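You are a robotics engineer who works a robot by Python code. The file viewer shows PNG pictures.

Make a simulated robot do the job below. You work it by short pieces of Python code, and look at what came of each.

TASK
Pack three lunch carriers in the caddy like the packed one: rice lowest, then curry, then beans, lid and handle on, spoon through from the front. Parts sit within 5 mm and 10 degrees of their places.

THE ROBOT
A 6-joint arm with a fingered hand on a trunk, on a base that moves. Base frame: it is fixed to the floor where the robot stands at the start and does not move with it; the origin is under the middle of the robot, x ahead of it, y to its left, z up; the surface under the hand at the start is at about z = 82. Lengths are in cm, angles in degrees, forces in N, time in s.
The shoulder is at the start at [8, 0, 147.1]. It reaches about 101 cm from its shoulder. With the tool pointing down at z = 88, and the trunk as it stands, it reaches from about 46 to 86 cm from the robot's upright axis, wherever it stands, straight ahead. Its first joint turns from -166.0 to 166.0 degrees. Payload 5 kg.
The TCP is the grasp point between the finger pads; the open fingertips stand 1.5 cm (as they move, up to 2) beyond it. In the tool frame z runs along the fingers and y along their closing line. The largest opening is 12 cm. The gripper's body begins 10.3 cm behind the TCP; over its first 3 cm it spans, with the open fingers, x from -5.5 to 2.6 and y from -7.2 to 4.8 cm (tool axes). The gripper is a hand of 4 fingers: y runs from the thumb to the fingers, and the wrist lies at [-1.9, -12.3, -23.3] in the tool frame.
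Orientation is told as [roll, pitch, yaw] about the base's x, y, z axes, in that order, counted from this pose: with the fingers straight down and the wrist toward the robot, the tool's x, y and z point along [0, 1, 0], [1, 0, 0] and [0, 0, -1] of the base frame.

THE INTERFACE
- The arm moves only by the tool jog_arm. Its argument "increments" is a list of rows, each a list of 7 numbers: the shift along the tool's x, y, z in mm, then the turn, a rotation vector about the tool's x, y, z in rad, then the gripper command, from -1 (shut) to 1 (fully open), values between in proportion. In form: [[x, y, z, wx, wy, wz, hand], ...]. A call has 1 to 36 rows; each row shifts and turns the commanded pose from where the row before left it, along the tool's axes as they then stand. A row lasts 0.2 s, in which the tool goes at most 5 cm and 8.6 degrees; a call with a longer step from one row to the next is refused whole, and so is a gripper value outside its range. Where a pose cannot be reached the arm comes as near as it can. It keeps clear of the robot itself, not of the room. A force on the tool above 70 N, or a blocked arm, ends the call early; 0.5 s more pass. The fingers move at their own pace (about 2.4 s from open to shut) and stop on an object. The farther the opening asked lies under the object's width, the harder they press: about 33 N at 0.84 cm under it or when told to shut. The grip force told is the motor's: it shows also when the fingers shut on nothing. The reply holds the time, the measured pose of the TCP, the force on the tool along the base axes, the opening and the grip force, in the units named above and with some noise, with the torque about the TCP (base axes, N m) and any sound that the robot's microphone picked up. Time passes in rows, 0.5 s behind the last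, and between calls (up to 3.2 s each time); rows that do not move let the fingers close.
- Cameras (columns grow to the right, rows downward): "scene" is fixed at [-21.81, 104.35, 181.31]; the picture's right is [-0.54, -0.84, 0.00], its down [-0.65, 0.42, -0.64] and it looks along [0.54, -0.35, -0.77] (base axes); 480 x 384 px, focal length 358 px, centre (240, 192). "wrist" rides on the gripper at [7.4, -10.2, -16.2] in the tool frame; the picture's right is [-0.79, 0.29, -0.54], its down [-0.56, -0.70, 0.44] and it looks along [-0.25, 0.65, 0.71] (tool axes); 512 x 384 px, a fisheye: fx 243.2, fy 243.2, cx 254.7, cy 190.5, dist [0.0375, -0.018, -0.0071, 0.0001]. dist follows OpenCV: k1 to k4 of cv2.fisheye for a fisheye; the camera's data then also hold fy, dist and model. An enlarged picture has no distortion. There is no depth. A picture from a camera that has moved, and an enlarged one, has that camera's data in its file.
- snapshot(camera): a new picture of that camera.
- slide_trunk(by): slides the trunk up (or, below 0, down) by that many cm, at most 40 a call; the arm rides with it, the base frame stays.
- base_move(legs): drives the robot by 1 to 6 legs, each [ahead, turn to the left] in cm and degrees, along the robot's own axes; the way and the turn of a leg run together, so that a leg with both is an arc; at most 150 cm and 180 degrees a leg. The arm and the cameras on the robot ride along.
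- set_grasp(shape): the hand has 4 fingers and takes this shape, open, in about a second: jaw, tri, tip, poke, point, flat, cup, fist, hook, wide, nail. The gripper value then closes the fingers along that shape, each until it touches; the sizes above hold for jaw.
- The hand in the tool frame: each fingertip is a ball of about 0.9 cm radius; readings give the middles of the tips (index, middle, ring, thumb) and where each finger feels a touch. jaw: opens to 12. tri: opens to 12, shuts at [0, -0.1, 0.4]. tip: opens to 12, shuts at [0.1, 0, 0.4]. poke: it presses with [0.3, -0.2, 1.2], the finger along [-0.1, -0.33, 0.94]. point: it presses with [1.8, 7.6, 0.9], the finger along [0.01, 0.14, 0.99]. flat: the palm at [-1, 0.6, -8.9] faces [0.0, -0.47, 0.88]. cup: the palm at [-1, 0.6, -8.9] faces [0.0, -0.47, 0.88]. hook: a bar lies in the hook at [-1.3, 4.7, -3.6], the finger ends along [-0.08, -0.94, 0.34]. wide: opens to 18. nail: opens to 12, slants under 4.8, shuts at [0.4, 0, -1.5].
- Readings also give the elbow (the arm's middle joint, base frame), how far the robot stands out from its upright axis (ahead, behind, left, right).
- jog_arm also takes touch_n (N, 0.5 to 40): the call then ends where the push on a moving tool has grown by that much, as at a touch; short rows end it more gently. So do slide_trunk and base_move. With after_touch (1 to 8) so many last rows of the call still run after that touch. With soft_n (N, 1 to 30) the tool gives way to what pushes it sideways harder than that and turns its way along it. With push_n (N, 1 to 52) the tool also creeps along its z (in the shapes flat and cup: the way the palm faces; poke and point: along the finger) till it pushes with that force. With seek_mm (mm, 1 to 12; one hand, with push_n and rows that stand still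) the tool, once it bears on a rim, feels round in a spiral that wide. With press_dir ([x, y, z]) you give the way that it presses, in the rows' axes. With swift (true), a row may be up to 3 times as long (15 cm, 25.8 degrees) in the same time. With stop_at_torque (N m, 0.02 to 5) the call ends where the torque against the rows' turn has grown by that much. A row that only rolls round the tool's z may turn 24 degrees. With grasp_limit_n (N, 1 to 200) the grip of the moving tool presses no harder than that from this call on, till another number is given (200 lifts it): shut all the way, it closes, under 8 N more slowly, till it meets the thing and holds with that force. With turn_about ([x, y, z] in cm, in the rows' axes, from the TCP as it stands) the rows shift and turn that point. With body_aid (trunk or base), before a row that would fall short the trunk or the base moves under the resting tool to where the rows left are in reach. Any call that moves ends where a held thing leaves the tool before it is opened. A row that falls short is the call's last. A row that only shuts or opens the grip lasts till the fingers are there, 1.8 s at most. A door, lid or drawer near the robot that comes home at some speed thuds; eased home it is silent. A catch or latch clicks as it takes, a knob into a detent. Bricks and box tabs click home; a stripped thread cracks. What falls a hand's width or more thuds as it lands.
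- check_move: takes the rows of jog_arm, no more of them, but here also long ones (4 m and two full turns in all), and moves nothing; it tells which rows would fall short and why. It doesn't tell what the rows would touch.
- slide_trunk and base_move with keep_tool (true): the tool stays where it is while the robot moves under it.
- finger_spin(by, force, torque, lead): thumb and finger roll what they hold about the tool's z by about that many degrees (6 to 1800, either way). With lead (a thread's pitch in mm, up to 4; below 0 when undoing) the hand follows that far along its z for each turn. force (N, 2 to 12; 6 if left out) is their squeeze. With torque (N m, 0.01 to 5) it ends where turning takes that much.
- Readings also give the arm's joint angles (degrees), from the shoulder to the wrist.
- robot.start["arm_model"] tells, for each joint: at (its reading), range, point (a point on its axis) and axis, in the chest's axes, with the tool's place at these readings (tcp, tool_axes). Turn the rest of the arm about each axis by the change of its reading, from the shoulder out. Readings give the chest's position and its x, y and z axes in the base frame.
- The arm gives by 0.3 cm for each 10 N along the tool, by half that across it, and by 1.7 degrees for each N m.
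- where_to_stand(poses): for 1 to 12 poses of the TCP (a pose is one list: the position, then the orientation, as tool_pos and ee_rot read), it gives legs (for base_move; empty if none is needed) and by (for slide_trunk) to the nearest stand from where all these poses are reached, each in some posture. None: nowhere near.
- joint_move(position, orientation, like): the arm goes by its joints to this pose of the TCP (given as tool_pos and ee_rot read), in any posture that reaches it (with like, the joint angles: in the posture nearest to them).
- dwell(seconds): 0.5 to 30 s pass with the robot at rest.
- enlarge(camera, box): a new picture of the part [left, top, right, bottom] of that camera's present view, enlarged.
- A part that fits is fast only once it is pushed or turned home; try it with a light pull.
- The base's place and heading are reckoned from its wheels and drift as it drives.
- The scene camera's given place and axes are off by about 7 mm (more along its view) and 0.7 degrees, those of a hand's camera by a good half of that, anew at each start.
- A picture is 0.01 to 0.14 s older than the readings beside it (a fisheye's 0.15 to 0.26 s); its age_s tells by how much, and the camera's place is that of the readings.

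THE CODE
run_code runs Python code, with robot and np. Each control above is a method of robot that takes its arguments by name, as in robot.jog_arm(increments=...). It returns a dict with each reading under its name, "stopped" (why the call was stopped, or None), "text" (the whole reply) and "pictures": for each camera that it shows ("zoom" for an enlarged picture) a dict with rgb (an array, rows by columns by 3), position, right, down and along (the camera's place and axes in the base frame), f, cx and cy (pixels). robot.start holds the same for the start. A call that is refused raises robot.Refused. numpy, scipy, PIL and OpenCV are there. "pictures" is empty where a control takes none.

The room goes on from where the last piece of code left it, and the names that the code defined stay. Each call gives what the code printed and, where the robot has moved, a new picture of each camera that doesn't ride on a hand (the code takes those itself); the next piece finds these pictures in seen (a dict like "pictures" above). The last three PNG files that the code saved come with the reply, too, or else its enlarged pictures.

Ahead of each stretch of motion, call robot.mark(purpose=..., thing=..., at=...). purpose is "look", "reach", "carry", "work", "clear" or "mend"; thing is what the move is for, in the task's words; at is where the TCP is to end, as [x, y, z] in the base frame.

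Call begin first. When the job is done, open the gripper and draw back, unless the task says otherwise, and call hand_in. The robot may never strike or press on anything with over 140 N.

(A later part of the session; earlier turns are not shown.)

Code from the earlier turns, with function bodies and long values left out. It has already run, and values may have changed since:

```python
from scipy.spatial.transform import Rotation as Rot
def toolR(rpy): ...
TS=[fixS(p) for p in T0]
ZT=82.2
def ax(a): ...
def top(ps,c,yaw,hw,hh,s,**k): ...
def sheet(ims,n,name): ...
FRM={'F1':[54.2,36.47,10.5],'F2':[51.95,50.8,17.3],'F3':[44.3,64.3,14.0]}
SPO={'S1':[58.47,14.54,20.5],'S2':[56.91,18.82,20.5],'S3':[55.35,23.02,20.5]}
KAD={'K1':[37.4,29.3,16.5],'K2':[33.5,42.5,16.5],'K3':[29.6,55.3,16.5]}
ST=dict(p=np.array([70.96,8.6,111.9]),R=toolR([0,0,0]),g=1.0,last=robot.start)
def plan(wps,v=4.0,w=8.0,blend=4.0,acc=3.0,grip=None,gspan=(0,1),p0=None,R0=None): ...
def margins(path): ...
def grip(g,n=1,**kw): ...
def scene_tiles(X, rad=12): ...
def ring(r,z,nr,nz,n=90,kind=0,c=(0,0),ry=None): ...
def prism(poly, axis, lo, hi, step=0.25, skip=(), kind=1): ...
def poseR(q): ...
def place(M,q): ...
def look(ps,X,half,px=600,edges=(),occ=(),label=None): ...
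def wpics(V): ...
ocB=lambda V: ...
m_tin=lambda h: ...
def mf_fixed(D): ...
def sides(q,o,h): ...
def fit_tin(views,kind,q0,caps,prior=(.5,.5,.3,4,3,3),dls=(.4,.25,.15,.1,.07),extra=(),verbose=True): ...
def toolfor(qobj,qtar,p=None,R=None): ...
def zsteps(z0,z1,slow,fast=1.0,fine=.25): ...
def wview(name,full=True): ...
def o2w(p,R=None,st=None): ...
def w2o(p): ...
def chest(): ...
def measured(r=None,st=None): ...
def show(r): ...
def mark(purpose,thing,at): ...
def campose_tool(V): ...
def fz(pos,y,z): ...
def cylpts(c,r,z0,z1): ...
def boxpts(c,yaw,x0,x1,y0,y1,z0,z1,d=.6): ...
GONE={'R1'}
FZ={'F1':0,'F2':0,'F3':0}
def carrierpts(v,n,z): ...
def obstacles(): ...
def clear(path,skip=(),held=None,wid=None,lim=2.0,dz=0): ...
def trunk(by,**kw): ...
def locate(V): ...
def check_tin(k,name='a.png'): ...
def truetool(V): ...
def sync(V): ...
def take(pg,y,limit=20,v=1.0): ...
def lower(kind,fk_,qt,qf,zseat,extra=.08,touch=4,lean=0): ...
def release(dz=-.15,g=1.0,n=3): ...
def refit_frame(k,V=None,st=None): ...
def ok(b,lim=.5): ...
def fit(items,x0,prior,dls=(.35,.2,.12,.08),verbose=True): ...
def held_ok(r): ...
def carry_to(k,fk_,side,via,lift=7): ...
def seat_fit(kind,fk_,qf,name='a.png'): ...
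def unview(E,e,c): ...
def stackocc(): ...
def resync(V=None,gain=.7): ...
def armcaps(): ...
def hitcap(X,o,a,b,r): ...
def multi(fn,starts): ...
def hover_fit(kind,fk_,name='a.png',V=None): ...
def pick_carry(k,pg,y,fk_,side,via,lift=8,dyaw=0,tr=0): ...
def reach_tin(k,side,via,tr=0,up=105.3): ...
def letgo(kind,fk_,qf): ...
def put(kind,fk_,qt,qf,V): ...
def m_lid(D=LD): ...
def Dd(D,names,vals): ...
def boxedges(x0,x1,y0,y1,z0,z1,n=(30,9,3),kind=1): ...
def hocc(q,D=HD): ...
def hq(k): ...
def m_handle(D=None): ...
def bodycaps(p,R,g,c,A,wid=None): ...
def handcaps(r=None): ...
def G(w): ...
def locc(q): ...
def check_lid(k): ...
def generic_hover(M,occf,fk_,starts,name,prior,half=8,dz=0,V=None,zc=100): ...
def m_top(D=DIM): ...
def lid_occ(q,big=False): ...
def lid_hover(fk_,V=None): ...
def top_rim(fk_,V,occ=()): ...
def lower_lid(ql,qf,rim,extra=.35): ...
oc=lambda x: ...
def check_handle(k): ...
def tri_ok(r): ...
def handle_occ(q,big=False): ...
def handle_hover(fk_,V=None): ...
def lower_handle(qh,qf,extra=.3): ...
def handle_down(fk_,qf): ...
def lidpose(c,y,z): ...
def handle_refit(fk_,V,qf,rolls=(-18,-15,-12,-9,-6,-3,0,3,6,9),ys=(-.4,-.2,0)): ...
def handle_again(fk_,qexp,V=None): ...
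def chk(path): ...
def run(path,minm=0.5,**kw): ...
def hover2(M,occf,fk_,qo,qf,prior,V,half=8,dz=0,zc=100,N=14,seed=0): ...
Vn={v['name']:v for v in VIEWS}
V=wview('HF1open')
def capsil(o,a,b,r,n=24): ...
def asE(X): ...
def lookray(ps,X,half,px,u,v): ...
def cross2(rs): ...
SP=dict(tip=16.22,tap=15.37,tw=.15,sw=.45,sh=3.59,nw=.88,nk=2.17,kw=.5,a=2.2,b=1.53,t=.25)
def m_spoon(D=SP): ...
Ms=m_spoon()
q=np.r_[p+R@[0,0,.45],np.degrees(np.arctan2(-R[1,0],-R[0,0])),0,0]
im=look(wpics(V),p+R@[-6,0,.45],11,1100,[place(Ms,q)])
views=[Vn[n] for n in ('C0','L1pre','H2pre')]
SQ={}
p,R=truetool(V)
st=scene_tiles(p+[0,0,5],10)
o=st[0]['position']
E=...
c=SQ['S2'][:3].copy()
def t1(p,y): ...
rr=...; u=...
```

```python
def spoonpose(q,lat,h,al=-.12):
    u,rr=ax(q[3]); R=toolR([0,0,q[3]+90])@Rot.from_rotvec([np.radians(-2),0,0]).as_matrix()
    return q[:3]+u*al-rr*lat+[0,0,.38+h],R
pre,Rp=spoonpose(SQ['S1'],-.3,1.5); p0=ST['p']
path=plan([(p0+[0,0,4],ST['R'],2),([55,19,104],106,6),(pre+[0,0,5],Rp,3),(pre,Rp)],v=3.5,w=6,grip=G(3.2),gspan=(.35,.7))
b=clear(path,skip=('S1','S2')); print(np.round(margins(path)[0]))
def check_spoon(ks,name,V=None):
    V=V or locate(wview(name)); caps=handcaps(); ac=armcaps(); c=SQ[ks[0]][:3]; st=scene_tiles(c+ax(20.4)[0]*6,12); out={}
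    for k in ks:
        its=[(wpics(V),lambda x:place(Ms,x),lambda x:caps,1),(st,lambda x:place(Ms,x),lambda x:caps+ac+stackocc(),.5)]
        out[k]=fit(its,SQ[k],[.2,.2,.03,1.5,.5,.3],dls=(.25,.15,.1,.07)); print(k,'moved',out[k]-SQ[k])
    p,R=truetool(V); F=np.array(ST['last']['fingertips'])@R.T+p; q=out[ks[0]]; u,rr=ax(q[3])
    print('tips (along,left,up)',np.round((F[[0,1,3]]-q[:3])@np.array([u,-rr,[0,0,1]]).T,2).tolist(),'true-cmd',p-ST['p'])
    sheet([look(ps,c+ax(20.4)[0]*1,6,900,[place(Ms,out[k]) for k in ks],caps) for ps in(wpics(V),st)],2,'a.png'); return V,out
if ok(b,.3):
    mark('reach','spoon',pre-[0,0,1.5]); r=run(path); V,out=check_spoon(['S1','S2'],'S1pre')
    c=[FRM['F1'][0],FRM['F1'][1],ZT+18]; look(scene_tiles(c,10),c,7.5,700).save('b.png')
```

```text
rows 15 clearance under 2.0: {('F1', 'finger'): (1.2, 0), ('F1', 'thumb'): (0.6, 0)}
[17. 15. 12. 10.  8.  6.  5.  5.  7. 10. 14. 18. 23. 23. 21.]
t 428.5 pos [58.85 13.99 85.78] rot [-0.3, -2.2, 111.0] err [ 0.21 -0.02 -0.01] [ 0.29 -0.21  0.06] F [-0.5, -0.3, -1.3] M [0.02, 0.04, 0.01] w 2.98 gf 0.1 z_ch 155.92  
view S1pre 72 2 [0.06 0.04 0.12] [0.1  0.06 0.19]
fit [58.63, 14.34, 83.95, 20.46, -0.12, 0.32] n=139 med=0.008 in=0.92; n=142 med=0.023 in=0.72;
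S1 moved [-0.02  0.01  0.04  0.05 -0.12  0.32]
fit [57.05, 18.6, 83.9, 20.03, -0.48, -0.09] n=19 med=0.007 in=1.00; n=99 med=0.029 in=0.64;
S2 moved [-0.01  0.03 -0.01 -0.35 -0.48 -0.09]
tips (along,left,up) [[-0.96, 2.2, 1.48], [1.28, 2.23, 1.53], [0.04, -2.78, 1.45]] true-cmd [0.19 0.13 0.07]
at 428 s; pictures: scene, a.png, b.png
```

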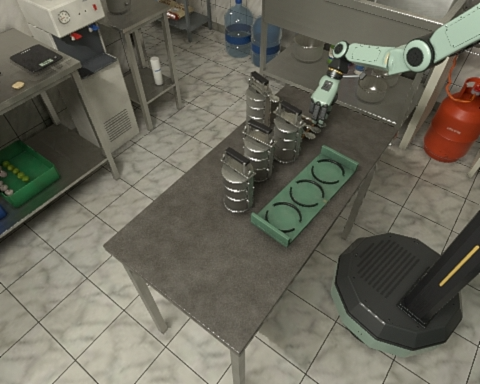

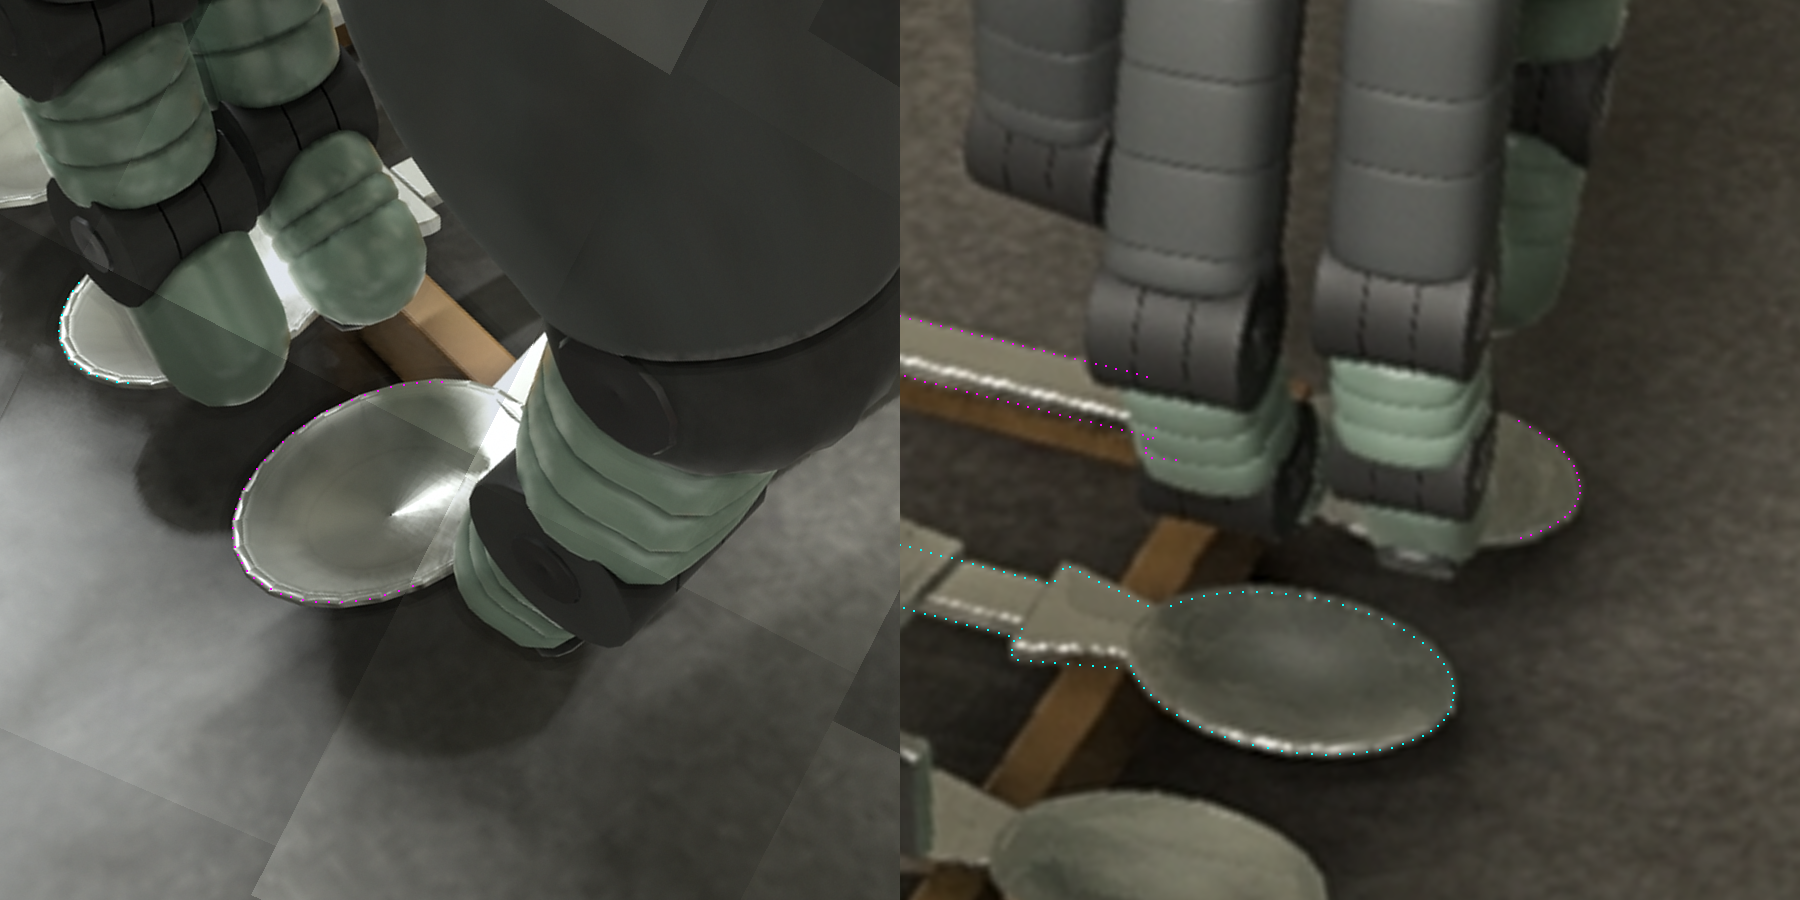

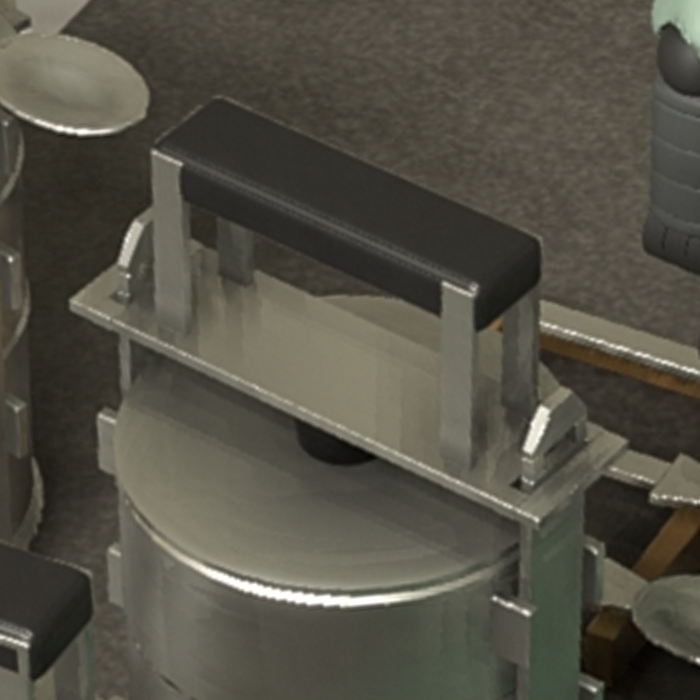

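```python
def enter_gap(q,tips,nudge=True):
    u,rr=ax(q[3]); tips=np.array(tips); al=-.1-(tips[0,0]+tips[1,0])/2; lf=(tips[0,1]+tips[1,1])/2; h=tips[:,2].mean(); p0,R0=ST['p'].copy(),ST['R'].copy()
    P=lambda l,z,k=1:(p0+u*al*k-rr*(l-lf)+[0,0,z-h],R0,ST['g'])
    if nudge: path=[P(lf*.6+2.22*.4,h-.15,.4),P(2.22,1.0,.9),P(2.22,.7),P(2.2,.5),P(2.1,.45),P(1.95,.45),P(1.8,.45),P(1.76,.44),P(1.8,.38),P(1.9,.22),P(1.94,.05),P(1.94,-.04)]
    else: path=[P(lf*.6+2.55*.4,h-.15,.4),P(2.55,1.0,.9),P(2.55,.6),P(2.55,.25),P(2.55,.05),P(2.55,-.04)]
    return run(path,touch_n=3)
r=enter_gap(SQ['S1'],[[-0.96, 2.2, 1.48], [1.28, 2.23, 1.53], [0.04, -2.78, 1.45]])
u,rr=ax(20.4); S1old=SQ['S1'].copy(); SQ['S1'][:3]+=rr*.35; SQ['S1'][3]+=1.8
V,out=check_spoon(['S1','S2'],'S1in')
```

```text
t 431.1 pos [58.6  13.51 84.12] rot [-0.5, -2.1, 111.1] err [ 0.12 -0.16 -0.14] [ 0.27 -0.43  0.15] F [-0.2, -0.1, -0.1] M [0.0, 0.0, 0.0] w 2.98 gf 0.1 z_ch 155.92  
view S1in 89 0 [-0.08  0.01  0.04] [ 0.07  0.02 -0.01]
fit [58.83, 13.88, 83.88, 22.27, -0.33, 0.34] n=72 med=0.019 in=0.75; n=136 med=0.029 in=0.57;
S1 moved [ 0.07 -0.12 -0.03  0.07 -0.33  0.34]
fit [57.17, 18.43, 83.91, 20.26, 0.15, 0.03] n=6 med=0.009 in=0.83; n=78 med=0.036 in=0.47;
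S2 moved [ 0.11 -0.14  0.   -0.12  0.15  0.03]
tips (along,left,up) [[-1.3, 2.43, -0.16], [0.94, 2.39, -0.11], [-0.46, -2.58, -0.19]] true-cmd [ 0.09  0.05 -0.11]
at 431 s; pictures: scene, a.png
```

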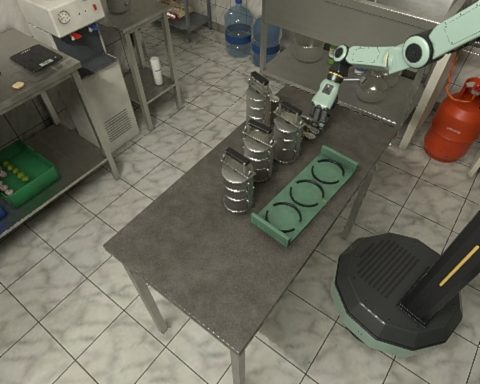

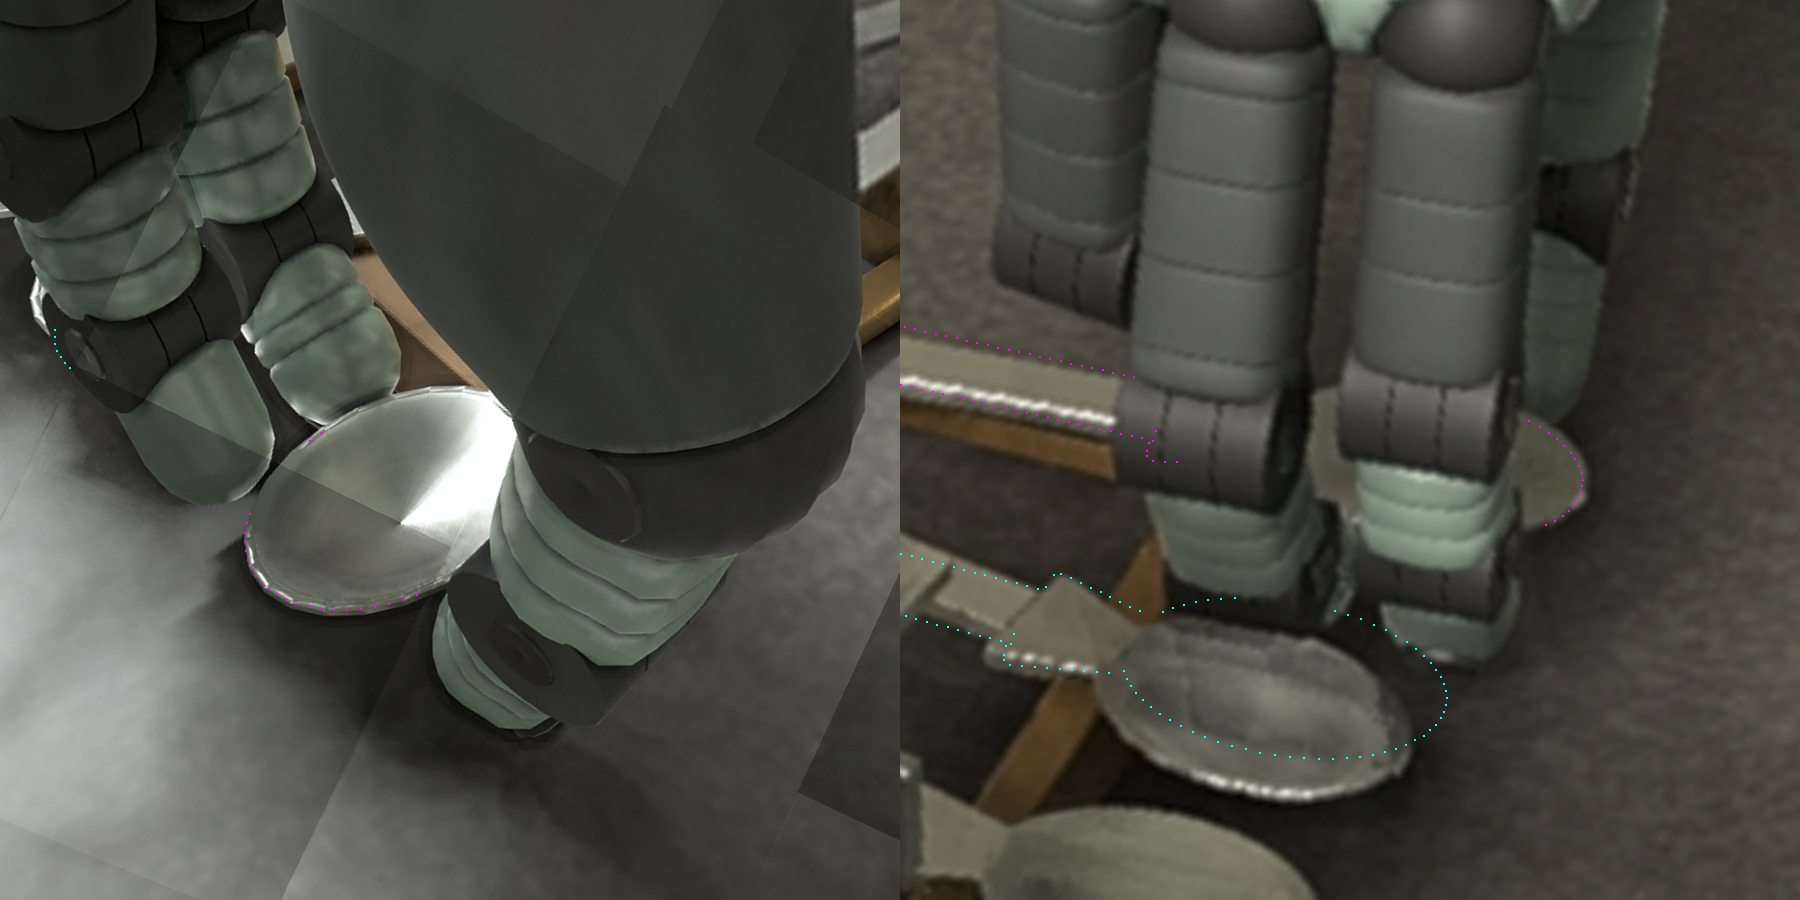

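```python
c=SQ['S2'][:3]+ax(20.4)[0]*6; st=scene_tiles(c,13); caps=handcaps(); ac=armcaps(); wp=wpics(V)
sheet([look(st,c,11,1000),look(wp,c,11,1000)],2,'a.png')
res={}
for k in ('S1','S2'):
    its=[(wp,lambda x:place(Ms,x),lambda x:caps,1),(st,lambda x:place(Ms,x),lambda x:caps+ac+stackocc(),.5)]
    rng=np.random.default_rng(1); b=out['S1'] if k=='S1' else SQ['S2']+[0,.5,0,-3,0,0]
    res[k]=multi(lambda q:fit(its,q,[.3,.3,.1,2,3,2],dls=(.3,.2,.15,.1,.07),verbose=False),[b]+[b+rng.normal(size=6)*[.25,.25,.05,1.5,1,.5] for _ in range(14)])
sheet([look(ps,c,11,1000,[place(Ms,res[k]) for k in res],caps) for ps in (st,wp)],2,'b.png')
```

```text
244.0 [58.82, 13.87, 83.91, 24.79, -1.55, -0.71] [[120.0, 0.01, 0.92], [162.0, 0.01, 0.83]]
   194.0 [58.82, 13.96, 83.85, 24.12, 0.54, -0.48] [[103.0, 0.02, 0.82], [150.0, 0.02, 0.73]]
   177.0 [58.85, 13.77, 83.88, 22.32, -1.85, 0.07] [[79.0, 0.02, 0.72], [155.0, 0.02, 0.77]]
   91.0 [57.06, 18.91, 83.87, 16.73, -0.6, -2.19] [[9.0, 0.02, 0.78], [106.0, 0.02, 0.79]]
   78.0 [57.09, 19.11, 83.96, 16.57, 2.0, -1.78] [[7.0, 0.03, 0.71], [110.0, 0.02, 0.66]]
   65.0 [57.12, 19.12, 83.91, 16.51, 1.77, -0.73] [[6.0, 0.01, 1.0], [88.0, 0.02, 0.67]]
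at 431 s; pictures: a.png, b.png
```

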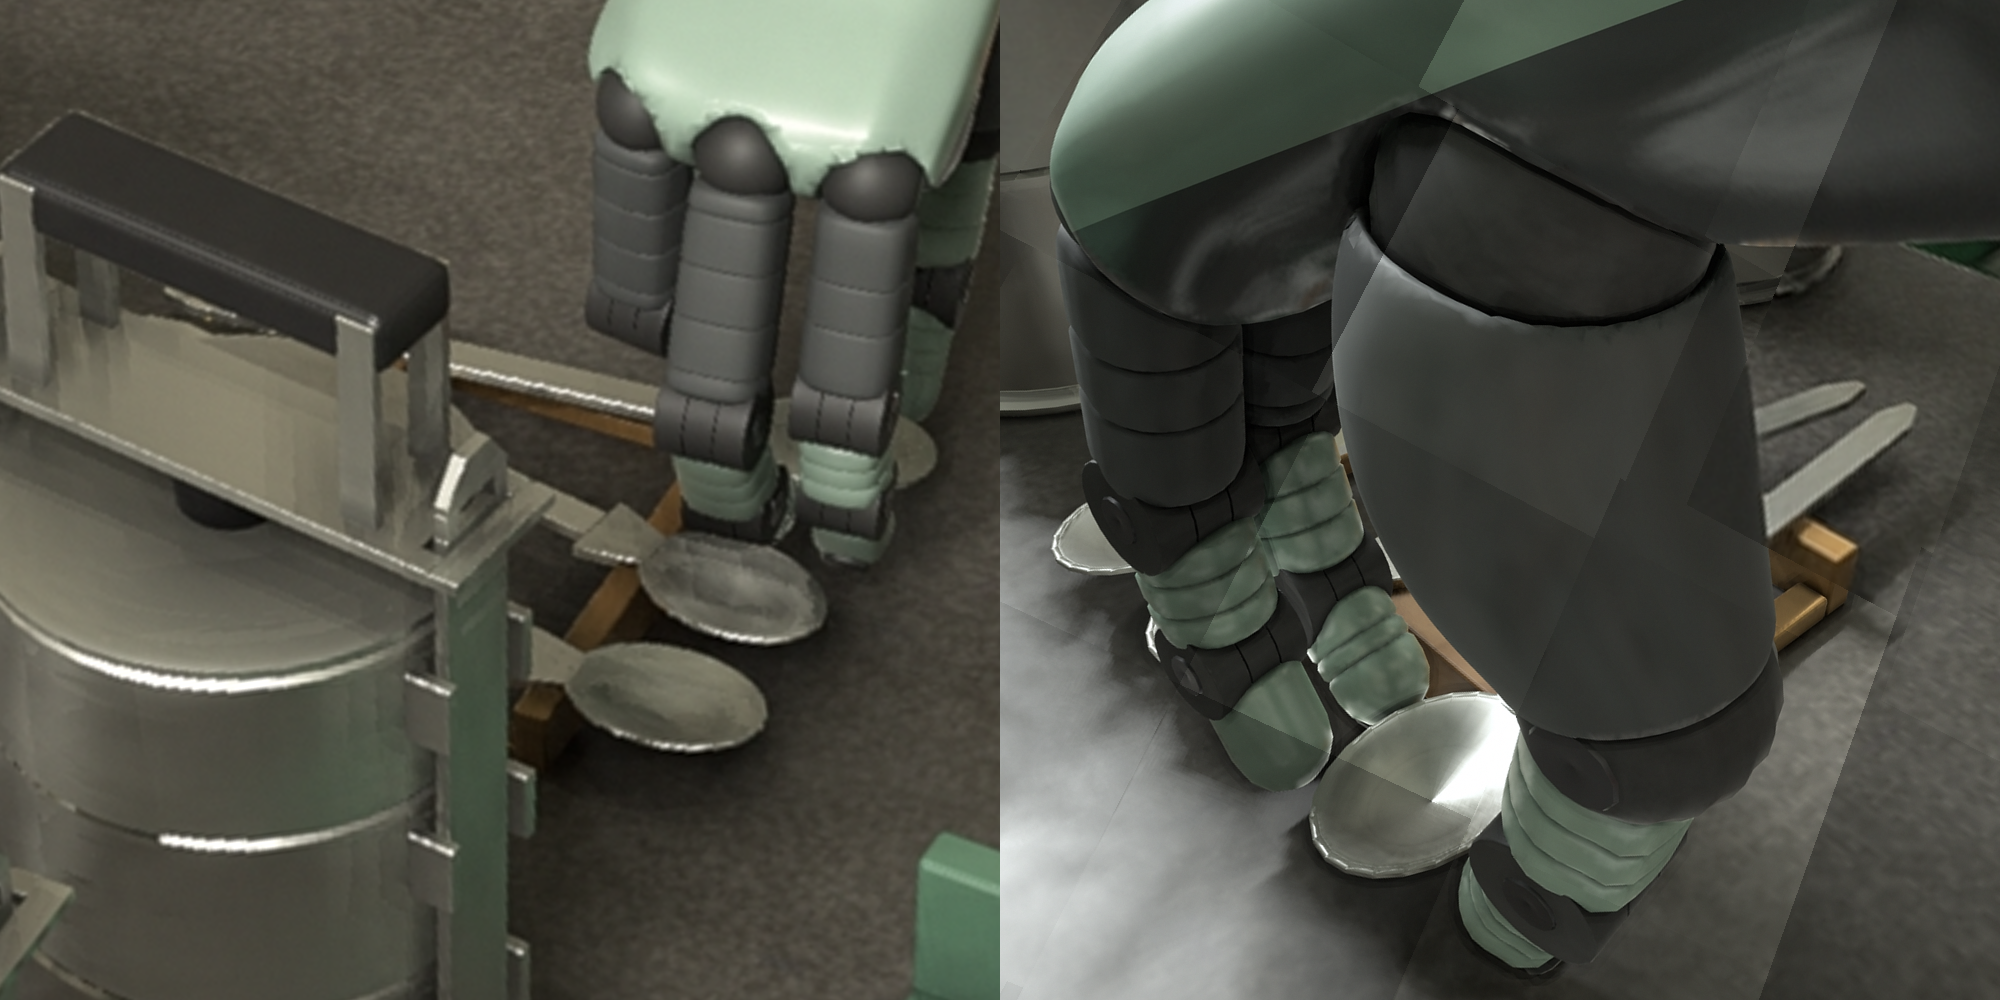

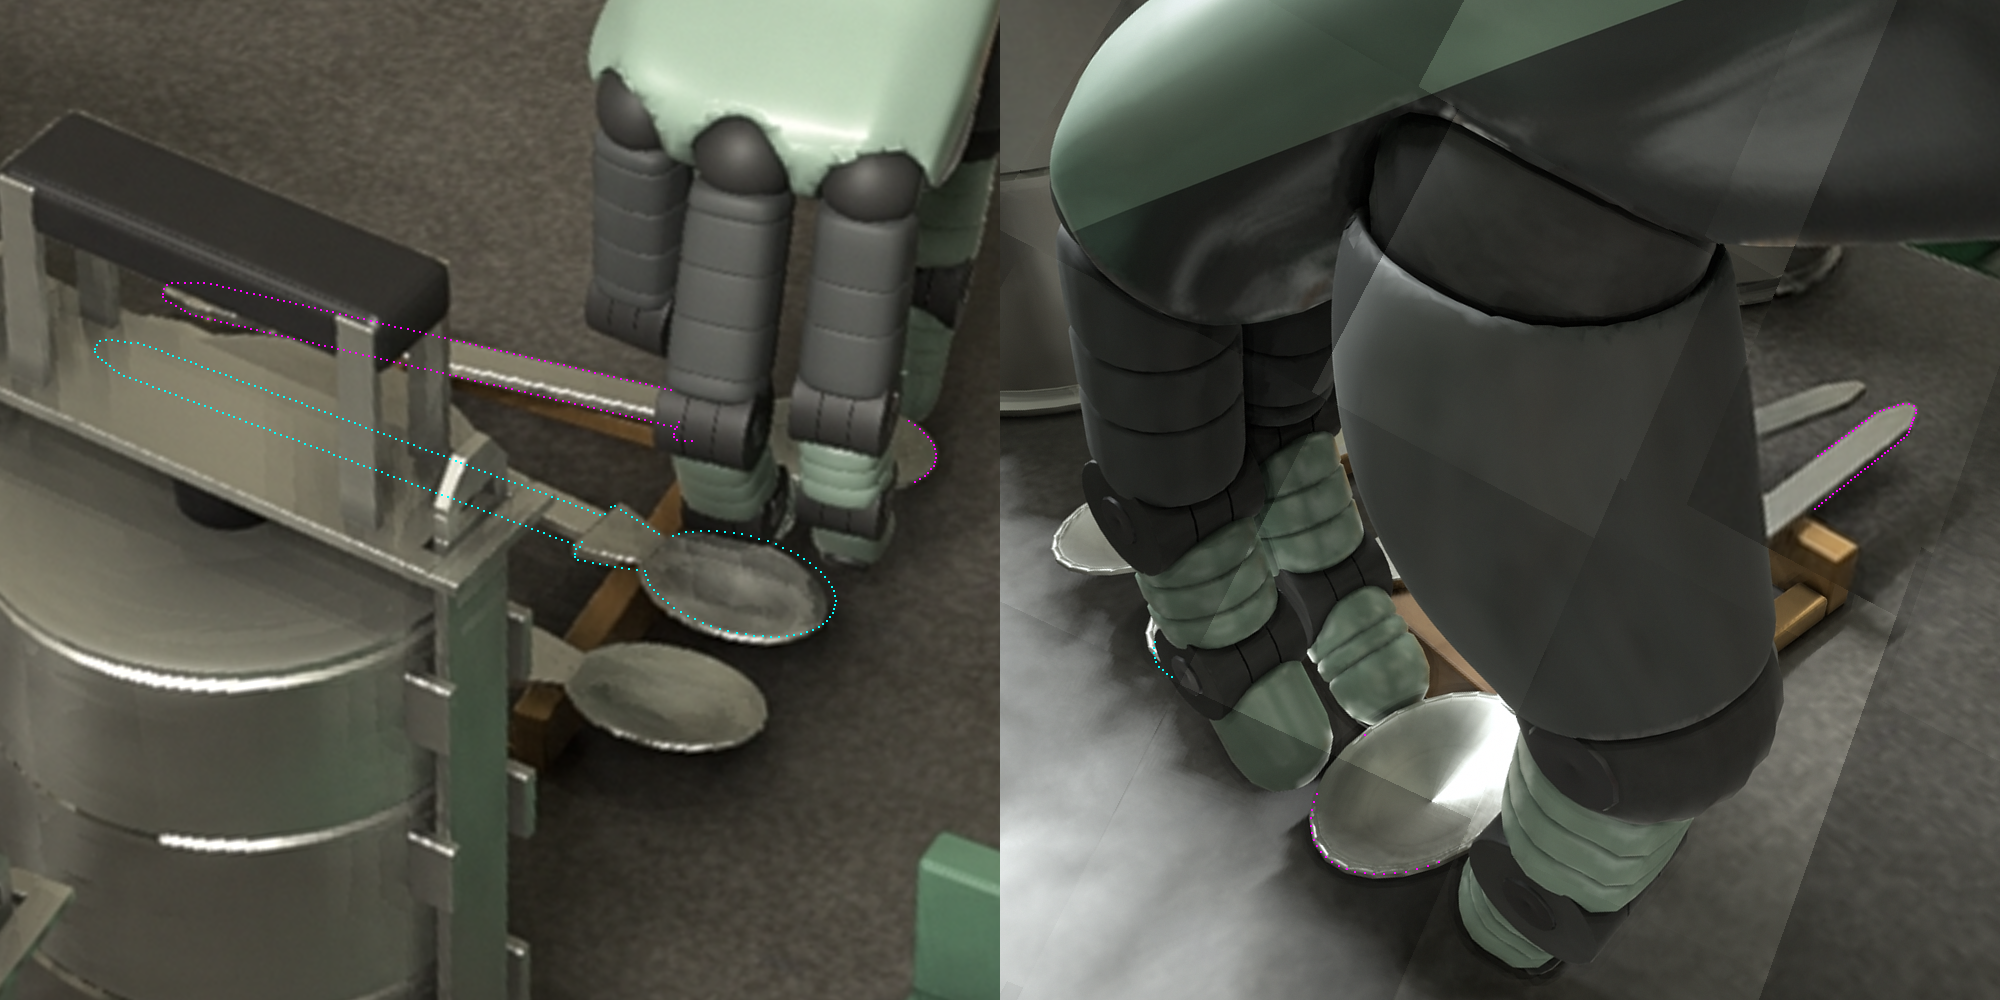

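```python
def caps_s(r=None):
    c=handcaps(r); return c[:6]+[(a,b,rr*s) for (a,b,rr),s in zip(c[6:],(.9,.85,.8,.8))]
caps=caps_s()
def carrier_occ(k):
    fr=FRM[k]; q=np.array([fr[0],fr[1],ZT+FZ[k]+17.22,fr[2]]); return handle_occ(q,True)+[(poseR(q)@[s*5.37,0,-17]+q[:3],poseR(q)@[s*5.37,0,1.4]+q[:3],.9) for s in(1,-1)]
occS=caps+ac+stackocc()+carrier_occ('F1')
its=[(wp,lambda x:place(Ms,x),lambda x:caps,1),(st,lambda x:place(Ms,x),lambda x:occS,.7)]
rng=np.random.default_rng(2); b=np.array([57.15,19.1,83.85,13,0,0])
res['S2']=multi(lambda q:fit(its,q,[.3,.3,.15,2,4,2],dls=(.3,.2,.15,.1,.07),verbose=False),[b]+[b+rng.normal(size=6)*[.15,.25,.1,2.5,3,2] for _ in range(40)])
its1=[(wp,lambda x:place(Ms,x),lambda x:caps,1),(st,lambda x:place(Ms,x),lambda x:occS,.7)]
res['S1']=fit(its1,res['S1'],[.3,.3,.1,2,3,2],dls=(.15,.1,.07))
sheet([look(st,c,11,1000,[place(Ms,res[k]) for k in res],occS),look(wp,c,11,1000,[place(Ms,res[k]) for k in res],caps)],2,'b.png')
```

```text
202.0 [57.0, 19.17, 83.93, 10.13, -3.72, -1.17] [[85.0, 0.01, 0.95], [135.0, 0.01, 0.9]]
   195.0 [57.01, 19.15, 83.91, 9.8, -3.51, -0.86] [[84.0, 0.01, 0.92], [133.0, 0.01, 0.89]]
   188.0 [56.93, 19.27, 84.03, 9.65, -2.9, -0.68] [[82.0, 0.01, 0.88], [134.0, 0.01, 0.87]]
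fit [58.82, 13.86, 83.91, 24.85, -1.91, -0.85] n=137 med=0.009 in=0.89; n=137 med=0.010 in=0.93;
at 431 s; pictures: b.png
```

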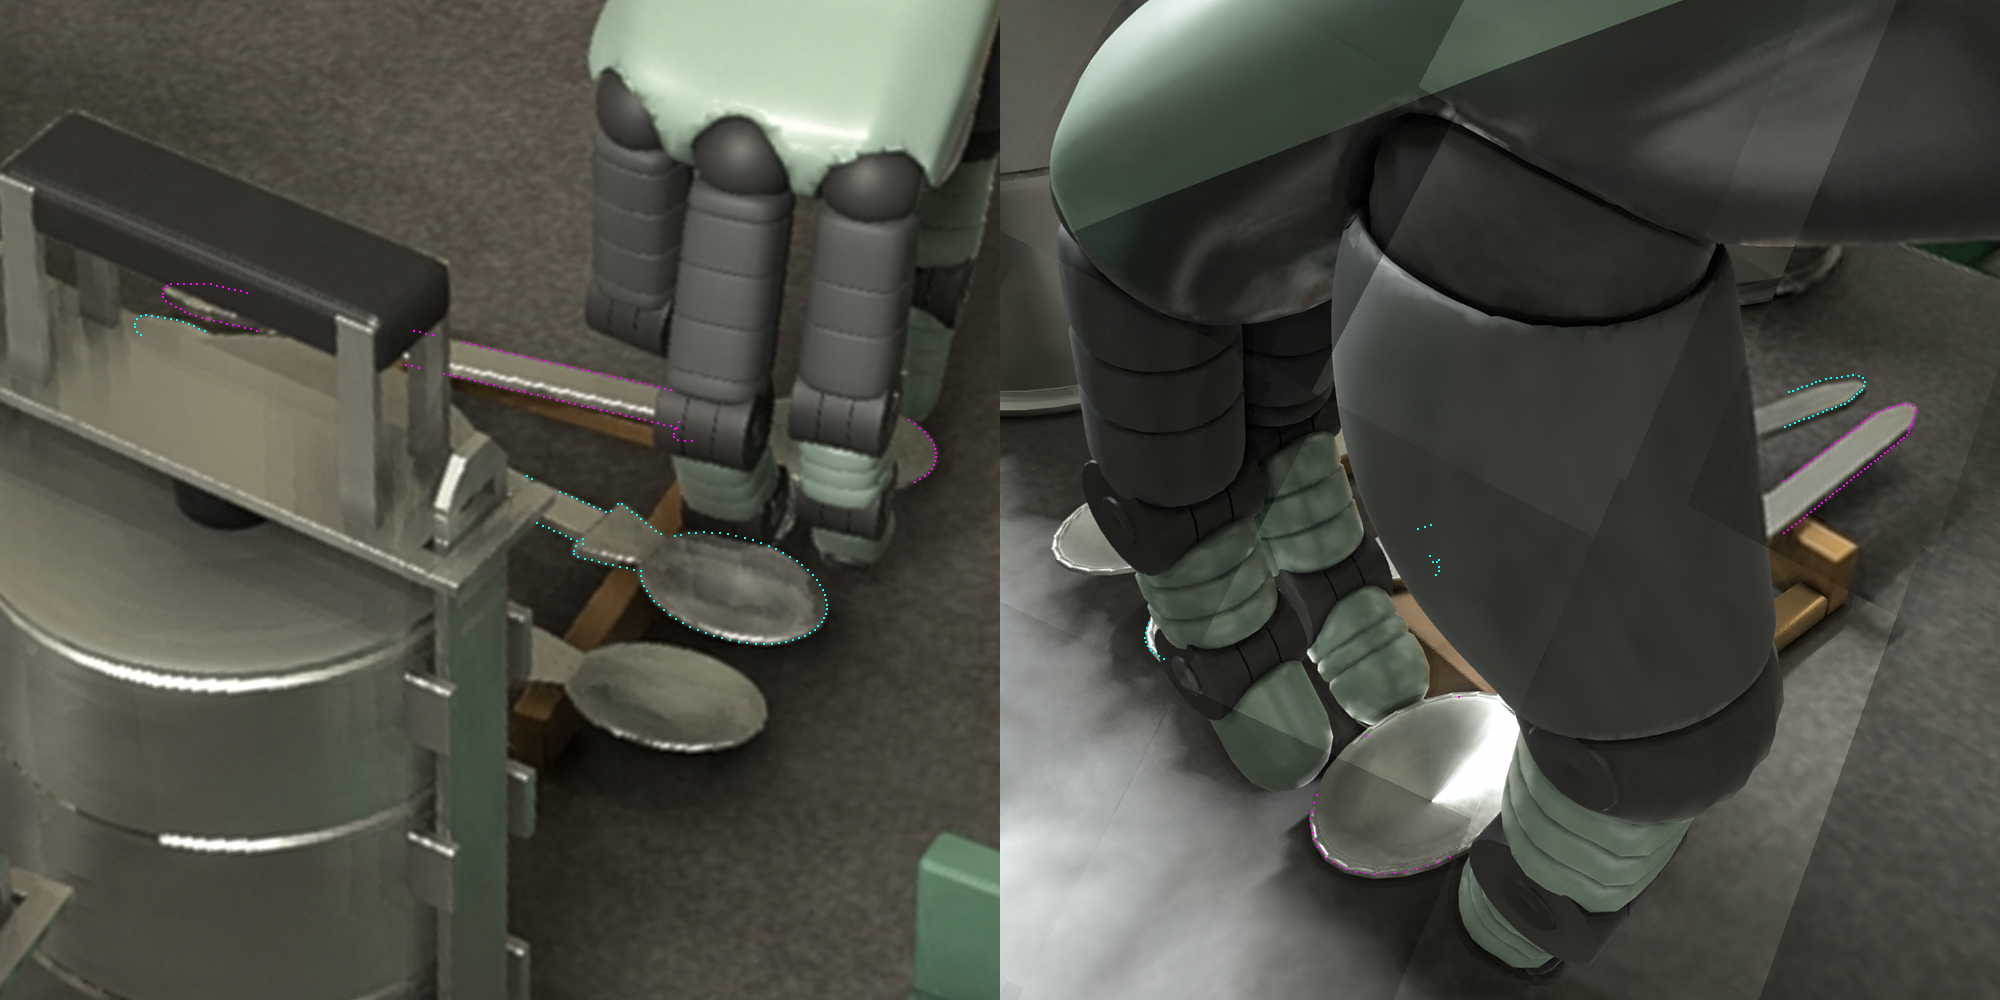

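```python
SQ['S1']=res['S1'].copy(); SQ['S2']=res['S2'].copy(); SQ['S2'][4:]=0; SQ['S2'][2]=83.91; SPO['S2']=[SQ['S2'][0],SQ['S2'][1],SQ['S2'][3]]
r=grip(-1,3,grasp_limit_n=7); print(r['fingertips'])
def spoon_fit(q0,V,N=12,sd=(.1,.1,.08,2,2,1.5),occx=(),prior=(.3,.3,.15,2,3,2),half=11,seed=0,rad=13):
    wp=wpics(V); c=q0[:3]+poseR(q0)@[7,0,0]; st=scene_tiles(c,rad); caps=caps_s(); occS=caps+armcaps()+stackocc()+sum([carrier_occ(k) for k in FRM],[])+list(occx)
    its=[(wp,lambda x:place(Ms,x),lambda x:caps+list(occx),1),(st,lambda x:place(Ms,x),lambda x:occS,.7)]; rng=np.random.default_rng(seed)
    q=multi(lambda q:fit(its,q,prior,dls=(.3,.2,.15,.1,.07),verbose=False),[q0]+[q0+rng.normal(size=6)*sd for _ in range(N)])
    sheet([look(wp,c,half,1000,[place(Ms,q)],caps),look(st,c,half,1000,[place(Ms,q)],occS)],2,'a.png')
    p,R=truetool(V); Rs=poseR(q); print('bowl in hand',R.T@(q[:3]-p),'tip in hand',R.T@(q[:3]+Rs@[SP['tip'],0,0]-p),'pitch up %.2f roll %.2f'%(np.degrees(np.arcsin(Rs[2,0])),np.degrees(np.arcsin(Rs[2,1])))); return q
V=locate(wview('S1closed')); q0=SQ['S1']+[.03,-.1,0,-2,0,0]; qs=spoon_fit(q0,V)
```

```text
t 432.4 pos [58.6  13.5  84.12] rot [-0.5, -2.1, 111.1] err [ 0.12 -0.17 -0.14] [ 0.27 -0.43  0.15] F [0.5, -0.3, 0.2] M [0.0, 0.0, -0.03] w 2.27 gf 7.0 z_ch 155.92  
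    {'mean force': [0.0, 0.01, -0.01], 'touch': [[1.0, 1.25, 0.2], [-0.98, 1.3, 0.31], None, [-0.11, -1.47, 0.21]]}
[[1.22, 1.74, 0.54], [-1.08, 2.1, 0.54], [-3.29, -0.77, -7.14], [0.0, -2.26, 0.26]]
view S1closed 101 0 [-0.07 -0.02  0.03] [ 0.09  0.03 -0.04]
   217.0 [58.73, 13.77, 83.93, 24.75, 0.14, -0.06] [[129.0, 0.0, 0.96], [119.0, 0.02, 0.78]]
   216.0 [58.72, 13.77, 83.93, 24.75, -0.53, -0.41] [[128.0, 0.01, 0.98], [121.0, 0.02, 0.75]]
   190.0 [58.99, 13.72, 84.0, 25.88, -0.88, 0.48] [[117.0, 0.01, 0.85], [120.0, 0.02, 0.76]]
bowl in hand [-0.14  0.01  0.2 ] tip in hand [-16.32   1.19   0.33] pitch up 0.11 roll 0.11
at 432 s; pictures: scene, a.png
```

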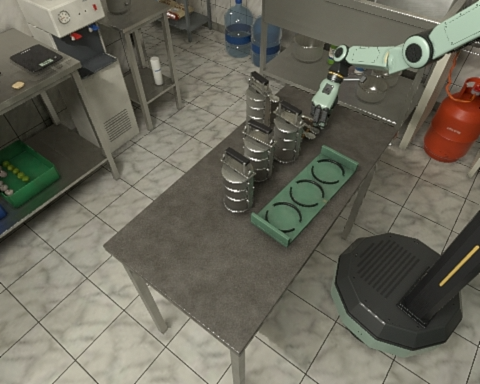

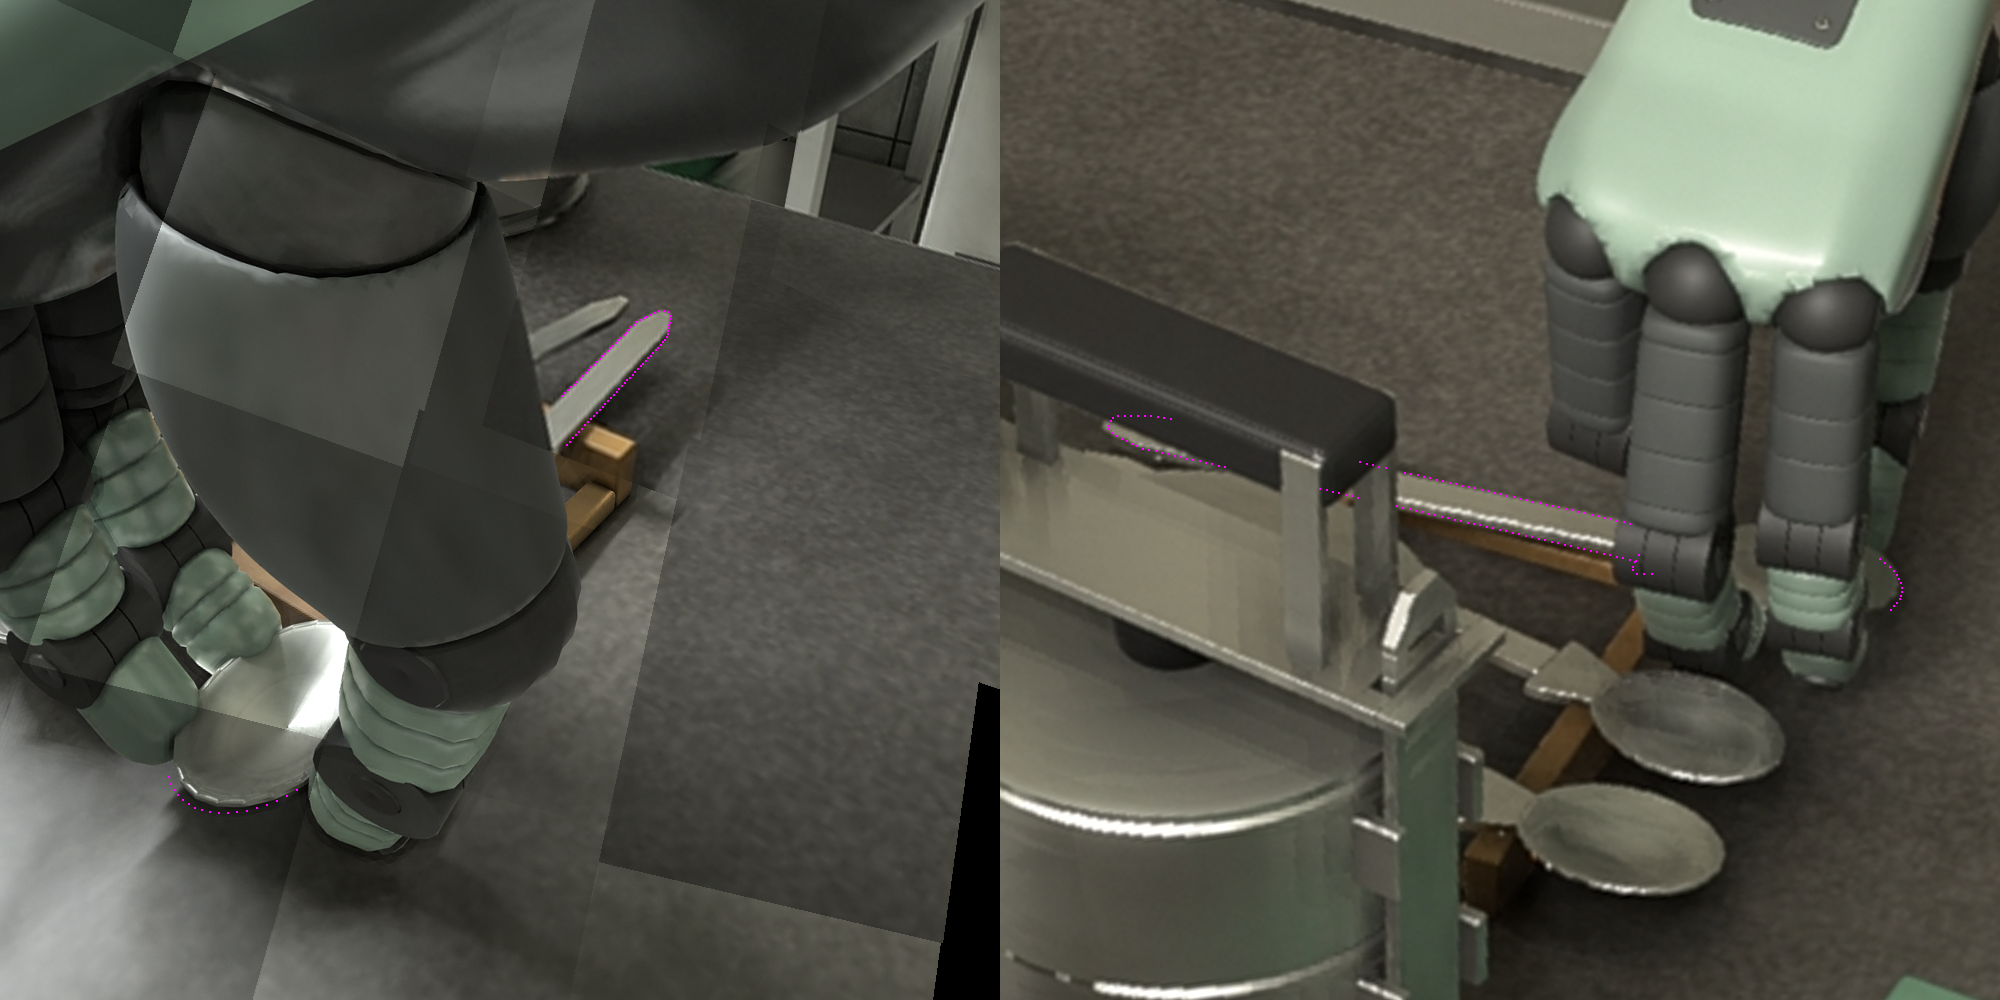

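```python
GONE.add('S1'); fr=FRM['F3']; u3,r3=ax(fr[2])
mark('carry','spoon',np.r_[fr[:2],ZT+18.4]-u3*23.3)
p0=ST['p'].copy(); r=run(plan([(p0+[0,0,3.5],ST['R'])],v=.9,acc=2.5),grasp_limit_n=10); print(r['fingertips'])
V=locate(wview('S1up')); q0=np.array([58.87,13.8,83.93+3.5,25,0,0]); qs=spoon_fit(q0,V,N=20,sd=(.1,.1,.08,1.5,2,2))
```

```text
t 434.3 pos [58.62 13.61 87.76] rot [-0.4, -2.0, 111.1] err [ 0.14 -0.06 -0.  ] [ 0.14 -0.37  0.16] F [0.1, -0.2, 0.3] M [-0.01, -0.02, -0.03] w 0.67 gf 10.2 z_ch 155.92  
[[1.1, 0.68, 0.29], [-1.1, 0.83, 0.16], [-3.31, -0.49, -7.84], [0.08, -0.57, 0.16]]
view S1up 126 1 [-0.07  0.02  0.03] [-0.04  0.07 -0.17]
   115.0 [58.45, 13.65, 87.66, 23.27, 3.1, 1.09] [[35.0, 0.02, 0.71], [157.0, 0.03, 0.57]]
   108.0 [58.75, 13.82, 87.58, 22.1, -0.05, 2.52] [[59.0, 0.02, 0.56], [120.0, 0.03, 0.62]]
   105.0 [58.79, 13.8, 87.62, 22.3, -1.38, 2.17] [[59.0, 0.03, 0.56], [118.0, 0.03, 0.61]]
bowl in hand [ 0.13 -0.11 -0.08] tip in hand [-16.07   0.66   0.  ] pitch up 0.22 roll 3.28
at 434 s; pictures: scene, a.png
```

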